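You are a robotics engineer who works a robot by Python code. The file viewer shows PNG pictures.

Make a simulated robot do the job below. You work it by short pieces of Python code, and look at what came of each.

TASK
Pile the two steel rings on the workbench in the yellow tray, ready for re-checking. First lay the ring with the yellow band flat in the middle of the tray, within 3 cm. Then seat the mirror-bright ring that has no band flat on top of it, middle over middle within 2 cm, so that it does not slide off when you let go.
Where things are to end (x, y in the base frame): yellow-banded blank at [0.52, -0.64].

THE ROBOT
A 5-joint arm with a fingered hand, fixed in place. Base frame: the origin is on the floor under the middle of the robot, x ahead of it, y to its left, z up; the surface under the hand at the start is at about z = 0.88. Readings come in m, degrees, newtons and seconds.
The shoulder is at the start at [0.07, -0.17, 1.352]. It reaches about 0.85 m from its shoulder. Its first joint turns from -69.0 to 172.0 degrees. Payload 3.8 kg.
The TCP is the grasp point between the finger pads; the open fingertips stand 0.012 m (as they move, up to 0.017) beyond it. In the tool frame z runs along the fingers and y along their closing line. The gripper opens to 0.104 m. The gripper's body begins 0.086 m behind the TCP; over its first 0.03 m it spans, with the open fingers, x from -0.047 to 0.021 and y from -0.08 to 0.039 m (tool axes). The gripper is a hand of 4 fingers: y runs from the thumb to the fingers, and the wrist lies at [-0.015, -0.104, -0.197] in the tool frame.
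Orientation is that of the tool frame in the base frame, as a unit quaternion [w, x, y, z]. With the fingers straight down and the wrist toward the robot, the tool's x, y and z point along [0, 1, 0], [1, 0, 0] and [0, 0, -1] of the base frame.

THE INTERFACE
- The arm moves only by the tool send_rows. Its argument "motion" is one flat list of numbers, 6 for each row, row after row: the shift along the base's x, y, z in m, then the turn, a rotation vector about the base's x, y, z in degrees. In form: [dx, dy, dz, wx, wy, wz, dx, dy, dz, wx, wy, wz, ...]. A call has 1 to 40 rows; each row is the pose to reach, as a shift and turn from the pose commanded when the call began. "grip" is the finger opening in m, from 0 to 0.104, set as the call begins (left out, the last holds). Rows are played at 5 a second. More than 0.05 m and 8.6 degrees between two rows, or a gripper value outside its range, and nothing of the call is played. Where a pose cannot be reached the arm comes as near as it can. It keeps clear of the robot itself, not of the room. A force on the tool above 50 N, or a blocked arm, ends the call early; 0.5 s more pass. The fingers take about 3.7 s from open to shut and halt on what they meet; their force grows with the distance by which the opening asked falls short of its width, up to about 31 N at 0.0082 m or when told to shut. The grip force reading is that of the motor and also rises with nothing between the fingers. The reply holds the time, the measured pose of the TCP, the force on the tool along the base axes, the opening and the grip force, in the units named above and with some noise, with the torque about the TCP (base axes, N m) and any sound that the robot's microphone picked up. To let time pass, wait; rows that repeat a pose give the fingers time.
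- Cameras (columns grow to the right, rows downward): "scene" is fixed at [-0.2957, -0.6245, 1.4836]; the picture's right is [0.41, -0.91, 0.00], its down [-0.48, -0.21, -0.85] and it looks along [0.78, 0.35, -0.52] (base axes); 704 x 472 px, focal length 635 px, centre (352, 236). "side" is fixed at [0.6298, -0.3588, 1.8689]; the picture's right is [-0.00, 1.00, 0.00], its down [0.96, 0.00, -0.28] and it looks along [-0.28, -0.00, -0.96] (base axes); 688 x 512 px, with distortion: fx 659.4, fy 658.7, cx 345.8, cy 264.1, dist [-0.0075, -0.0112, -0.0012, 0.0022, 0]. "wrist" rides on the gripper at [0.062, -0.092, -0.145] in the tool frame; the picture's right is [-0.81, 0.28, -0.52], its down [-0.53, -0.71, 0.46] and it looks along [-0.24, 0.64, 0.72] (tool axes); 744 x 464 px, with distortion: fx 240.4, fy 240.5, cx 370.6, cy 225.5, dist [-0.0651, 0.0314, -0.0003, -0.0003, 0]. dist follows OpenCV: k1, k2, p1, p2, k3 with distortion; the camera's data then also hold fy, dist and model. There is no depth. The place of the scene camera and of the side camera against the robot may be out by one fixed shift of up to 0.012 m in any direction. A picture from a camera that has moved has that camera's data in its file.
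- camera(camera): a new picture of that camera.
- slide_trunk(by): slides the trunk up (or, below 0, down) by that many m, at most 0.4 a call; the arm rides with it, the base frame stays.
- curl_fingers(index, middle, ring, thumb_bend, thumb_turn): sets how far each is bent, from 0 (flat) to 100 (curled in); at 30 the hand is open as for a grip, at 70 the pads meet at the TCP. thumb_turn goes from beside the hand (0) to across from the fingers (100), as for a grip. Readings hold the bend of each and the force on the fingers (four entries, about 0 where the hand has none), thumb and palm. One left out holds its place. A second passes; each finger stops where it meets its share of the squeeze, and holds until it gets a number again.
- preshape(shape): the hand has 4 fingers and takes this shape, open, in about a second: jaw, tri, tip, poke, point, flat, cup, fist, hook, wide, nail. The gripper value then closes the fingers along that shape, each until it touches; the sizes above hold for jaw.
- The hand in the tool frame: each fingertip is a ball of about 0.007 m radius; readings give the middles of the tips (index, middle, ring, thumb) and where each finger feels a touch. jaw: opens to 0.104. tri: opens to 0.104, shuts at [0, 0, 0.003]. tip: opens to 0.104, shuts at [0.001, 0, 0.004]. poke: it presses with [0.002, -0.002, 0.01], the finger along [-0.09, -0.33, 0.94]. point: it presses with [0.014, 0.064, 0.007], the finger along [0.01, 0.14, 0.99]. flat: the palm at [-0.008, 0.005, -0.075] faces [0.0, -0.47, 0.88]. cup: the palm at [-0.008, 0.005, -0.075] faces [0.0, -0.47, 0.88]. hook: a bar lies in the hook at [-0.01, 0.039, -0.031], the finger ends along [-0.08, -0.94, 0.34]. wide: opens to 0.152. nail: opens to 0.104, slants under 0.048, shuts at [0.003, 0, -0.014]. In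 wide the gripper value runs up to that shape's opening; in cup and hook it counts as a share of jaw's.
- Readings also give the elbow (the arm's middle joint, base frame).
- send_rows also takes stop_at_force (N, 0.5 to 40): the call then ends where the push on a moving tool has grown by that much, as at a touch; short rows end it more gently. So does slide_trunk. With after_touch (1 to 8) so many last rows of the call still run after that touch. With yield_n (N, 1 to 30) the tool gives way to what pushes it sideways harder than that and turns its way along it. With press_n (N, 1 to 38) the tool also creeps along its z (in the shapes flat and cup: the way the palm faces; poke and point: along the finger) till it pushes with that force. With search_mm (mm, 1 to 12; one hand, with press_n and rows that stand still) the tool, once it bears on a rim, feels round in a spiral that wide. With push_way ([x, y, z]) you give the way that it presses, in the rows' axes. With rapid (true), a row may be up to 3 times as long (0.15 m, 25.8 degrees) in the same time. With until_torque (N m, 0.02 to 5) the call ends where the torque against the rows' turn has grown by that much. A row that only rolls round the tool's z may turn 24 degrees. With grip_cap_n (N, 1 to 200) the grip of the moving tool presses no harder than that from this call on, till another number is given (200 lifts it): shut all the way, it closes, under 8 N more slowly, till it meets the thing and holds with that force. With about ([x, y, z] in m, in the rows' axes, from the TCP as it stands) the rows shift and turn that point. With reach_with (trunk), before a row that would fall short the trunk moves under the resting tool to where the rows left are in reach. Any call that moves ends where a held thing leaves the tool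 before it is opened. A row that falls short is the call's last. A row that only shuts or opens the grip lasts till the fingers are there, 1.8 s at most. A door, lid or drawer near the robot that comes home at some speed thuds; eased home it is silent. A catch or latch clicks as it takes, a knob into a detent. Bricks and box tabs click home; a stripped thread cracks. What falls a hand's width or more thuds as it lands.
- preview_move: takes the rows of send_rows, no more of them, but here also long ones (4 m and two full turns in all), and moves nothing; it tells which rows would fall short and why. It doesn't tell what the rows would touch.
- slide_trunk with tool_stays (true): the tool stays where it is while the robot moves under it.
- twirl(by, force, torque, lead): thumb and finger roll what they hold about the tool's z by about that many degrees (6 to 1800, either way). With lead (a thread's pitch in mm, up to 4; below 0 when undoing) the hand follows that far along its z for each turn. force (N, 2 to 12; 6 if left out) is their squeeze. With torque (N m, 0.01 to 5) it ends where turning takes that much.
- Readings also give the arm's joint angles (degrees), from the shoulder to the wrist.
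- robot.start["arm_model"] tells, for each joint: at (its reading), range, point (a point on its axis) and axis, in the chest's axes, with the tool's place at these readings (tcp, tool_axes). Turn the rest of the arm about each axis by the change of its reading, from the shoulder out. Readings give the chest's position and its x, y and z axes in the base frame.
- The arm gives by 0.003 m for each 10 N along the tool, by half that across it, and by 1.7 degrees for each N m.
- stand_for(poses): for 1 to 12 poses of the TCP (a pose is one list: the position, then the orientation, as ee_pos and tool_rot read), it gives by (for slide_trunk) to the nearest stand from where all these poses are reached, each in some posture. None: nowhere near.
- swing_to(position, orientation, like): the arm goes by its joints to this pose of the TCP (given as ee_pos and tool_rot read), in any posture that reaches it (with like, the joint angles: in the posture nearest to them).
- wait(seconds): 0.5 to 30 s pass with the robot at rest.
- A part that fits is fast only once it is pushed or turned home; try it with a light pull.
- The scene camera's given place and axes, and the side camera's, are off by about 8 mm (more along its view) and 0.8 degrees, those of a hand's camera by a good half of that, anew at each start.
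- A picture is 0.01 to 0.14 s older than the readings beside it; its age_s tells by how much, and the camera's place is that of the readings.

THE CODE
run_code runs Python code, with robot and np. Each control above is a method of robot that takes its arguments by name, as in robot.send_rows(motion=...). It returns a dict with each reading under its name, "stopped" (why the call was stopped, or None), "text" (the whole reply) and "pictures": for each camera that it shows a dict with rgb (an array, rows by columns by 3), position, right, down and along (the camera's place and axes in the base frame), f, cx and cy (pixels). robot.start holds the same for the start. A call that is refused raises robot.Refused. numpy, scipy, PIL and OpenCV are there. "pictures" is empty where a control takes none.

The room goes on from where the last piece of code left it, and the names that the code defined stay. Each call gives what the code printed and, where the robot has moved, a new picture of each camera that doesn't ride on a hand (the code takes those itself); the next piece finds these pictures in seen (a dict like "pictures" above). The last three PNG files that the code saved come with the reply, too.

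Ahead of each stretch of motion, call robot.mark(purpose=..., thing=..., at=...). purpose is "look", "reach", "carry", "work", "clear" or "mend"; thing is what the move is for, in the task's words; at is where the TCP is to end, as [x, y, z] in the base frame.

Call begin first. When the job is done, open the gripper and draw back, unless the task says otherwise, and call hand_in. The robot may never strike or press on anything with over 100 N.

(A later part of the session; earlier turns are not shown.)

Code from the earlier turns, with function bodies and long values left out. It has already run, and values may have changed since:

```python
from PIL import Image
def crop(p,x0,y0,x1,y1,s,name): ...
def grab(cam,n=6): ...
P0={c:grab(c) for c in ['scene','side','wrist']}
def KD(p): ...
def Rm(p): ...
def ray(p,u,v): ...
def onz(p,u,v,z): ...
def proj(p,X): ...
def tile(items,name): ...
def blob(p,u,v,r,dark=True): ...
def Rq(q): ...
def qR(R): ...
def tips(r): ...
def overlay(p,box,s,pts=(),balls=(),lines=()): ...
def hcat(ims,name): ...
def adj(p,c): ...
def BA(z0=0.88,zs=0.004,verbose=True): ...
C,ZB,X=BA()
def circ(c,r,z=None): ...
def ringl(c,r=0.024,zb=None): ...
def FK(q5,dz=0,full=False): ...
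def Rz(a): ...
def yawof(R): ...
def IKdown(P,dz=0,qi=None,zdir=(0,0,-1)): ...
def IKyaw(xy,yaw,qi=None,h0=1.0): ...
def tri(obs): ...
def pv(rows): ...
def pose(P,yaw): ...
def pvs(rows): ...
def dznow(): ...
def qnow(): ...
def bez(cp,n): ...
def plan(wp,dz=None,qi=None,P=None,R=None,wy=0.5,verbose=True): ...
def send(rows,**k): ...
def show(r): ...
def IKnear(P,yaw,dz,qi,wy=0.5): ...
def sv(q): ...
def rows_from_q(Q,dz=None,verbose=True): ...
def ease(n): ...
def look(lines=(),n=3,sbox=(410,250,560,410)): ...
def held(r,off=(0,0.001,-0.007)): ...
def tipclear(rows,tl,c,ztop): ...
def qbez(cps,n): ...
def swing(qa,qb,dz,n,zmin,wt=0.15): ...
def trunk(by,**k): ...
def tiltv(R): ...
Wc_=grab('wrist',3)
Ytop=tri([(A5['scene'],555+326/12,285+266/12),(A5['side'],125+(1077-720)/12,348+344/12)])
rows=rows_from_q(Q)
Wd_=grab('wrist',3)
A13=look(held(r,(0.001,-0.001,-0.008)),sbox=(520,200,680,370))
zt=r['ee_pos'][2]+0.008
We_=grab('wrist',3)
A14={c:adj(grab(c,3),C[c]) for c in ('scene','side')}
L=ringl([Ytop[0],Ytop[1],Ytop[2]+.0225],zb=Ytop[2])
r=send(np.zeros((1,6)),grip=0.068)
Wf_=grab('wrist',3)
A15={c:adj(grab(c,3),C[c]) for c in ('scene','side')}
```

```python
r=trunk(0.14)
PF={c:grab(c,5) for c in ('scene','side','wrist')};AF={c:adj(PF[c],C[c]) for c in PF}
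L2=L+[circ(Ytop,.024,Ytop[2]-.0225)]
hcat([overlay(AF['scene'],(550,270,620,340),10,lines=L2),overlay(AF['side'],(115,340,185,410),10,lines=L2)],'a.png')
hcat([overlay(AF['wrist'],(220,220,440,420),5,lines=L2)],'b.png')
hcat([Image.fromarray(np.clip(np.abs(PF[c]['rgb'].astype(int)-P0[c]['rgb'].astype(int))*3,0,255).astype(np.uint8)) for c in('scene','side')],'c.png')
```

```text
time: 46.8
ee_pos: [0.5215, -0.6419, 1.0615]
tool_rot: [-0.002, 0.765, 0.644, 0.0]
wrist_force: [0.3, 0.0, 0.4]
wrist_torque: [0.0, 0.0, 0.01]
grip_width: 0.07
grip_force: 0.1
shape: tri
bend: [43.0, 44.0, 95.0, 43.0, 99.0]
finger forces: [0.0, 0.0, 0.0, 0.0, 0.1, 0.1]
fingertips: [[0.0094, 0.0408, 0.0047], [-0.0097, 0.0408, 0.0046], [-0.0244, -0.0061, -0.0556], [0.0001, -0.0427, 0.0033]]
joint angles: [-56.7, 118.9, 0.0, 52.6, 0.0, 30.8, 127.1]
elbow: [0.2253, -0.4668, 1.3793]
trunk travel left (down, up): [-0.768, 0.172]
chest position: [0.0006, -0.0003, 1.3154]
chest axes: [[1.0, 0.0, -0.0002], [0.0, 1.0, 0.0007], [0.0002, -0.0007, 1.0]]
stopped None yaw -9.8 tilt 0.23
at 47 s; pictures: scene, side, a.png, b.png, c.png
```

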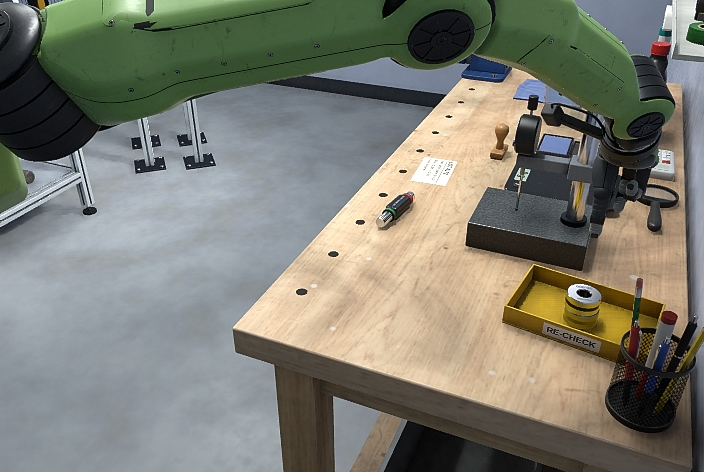

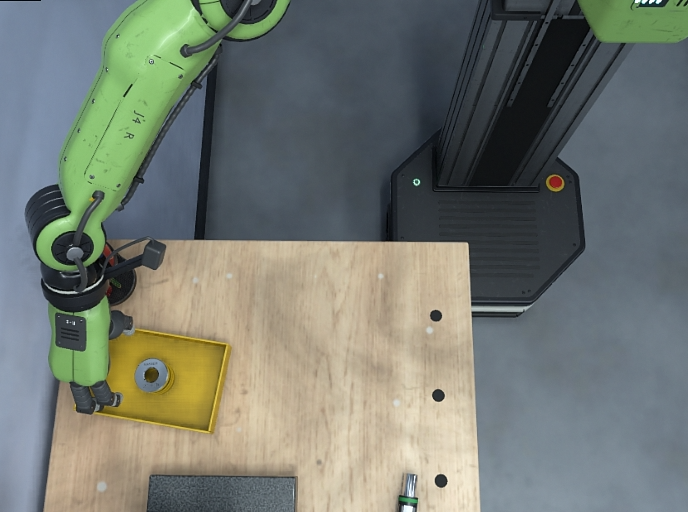

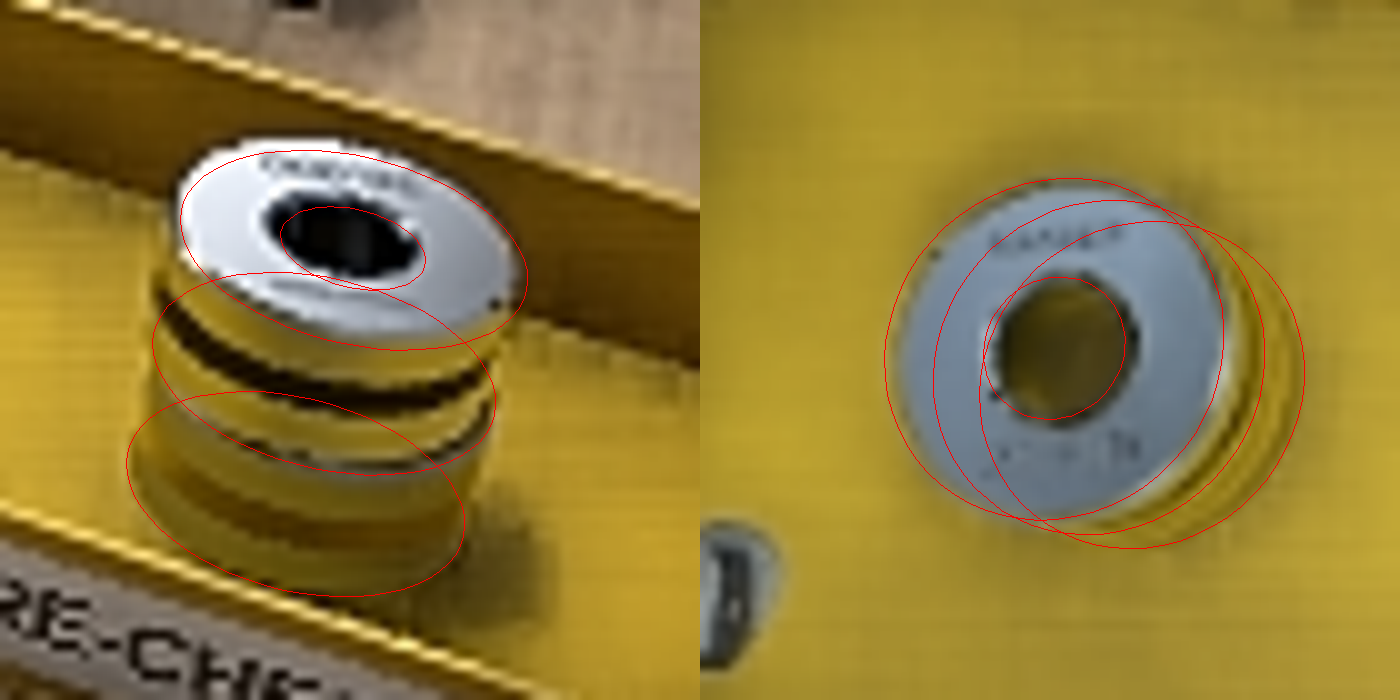

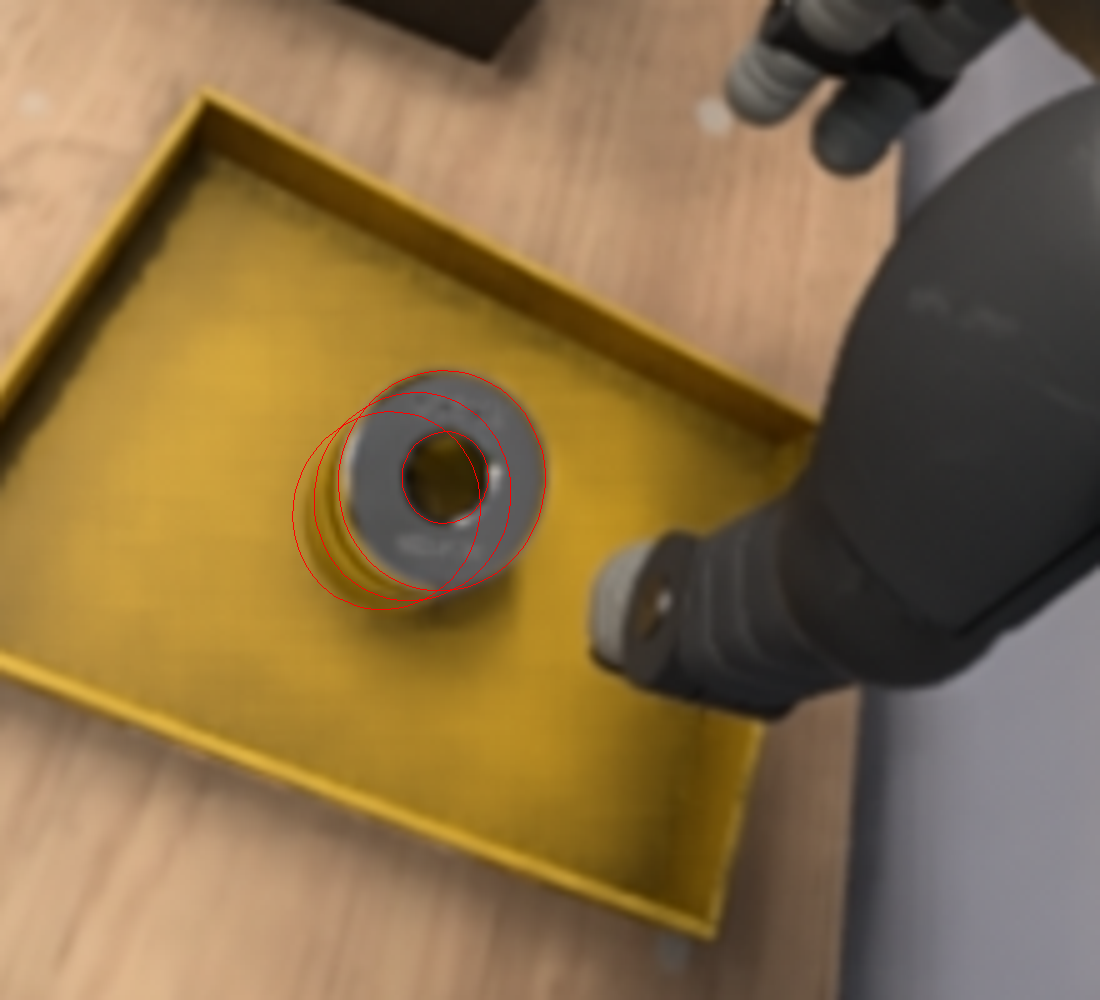

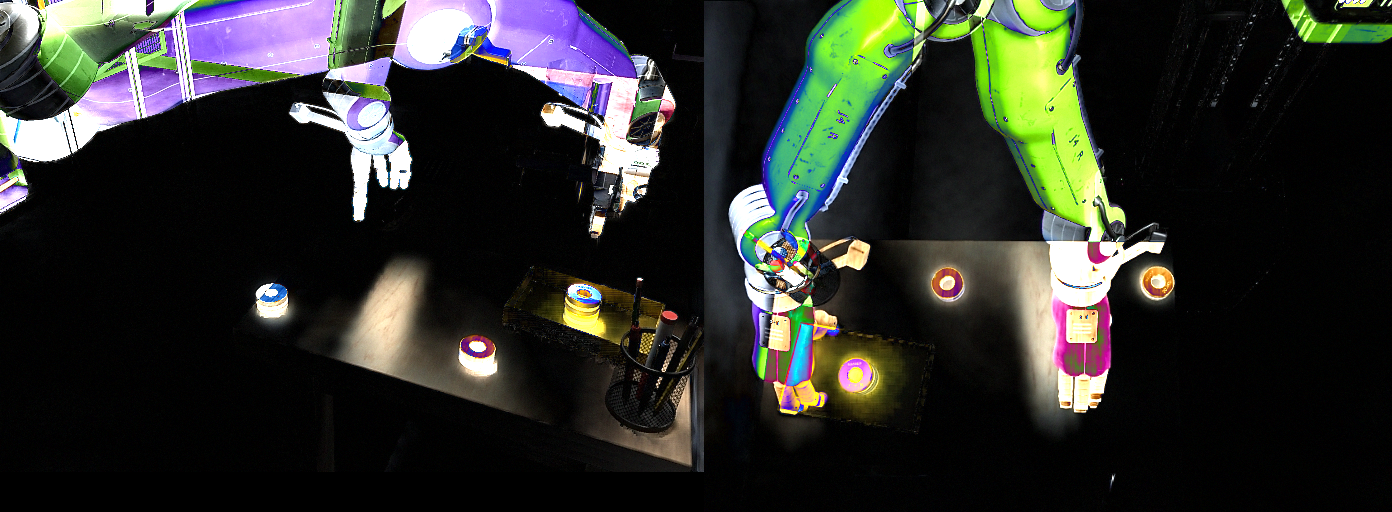

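Request:
hand_in()

```text
Handed in.
```

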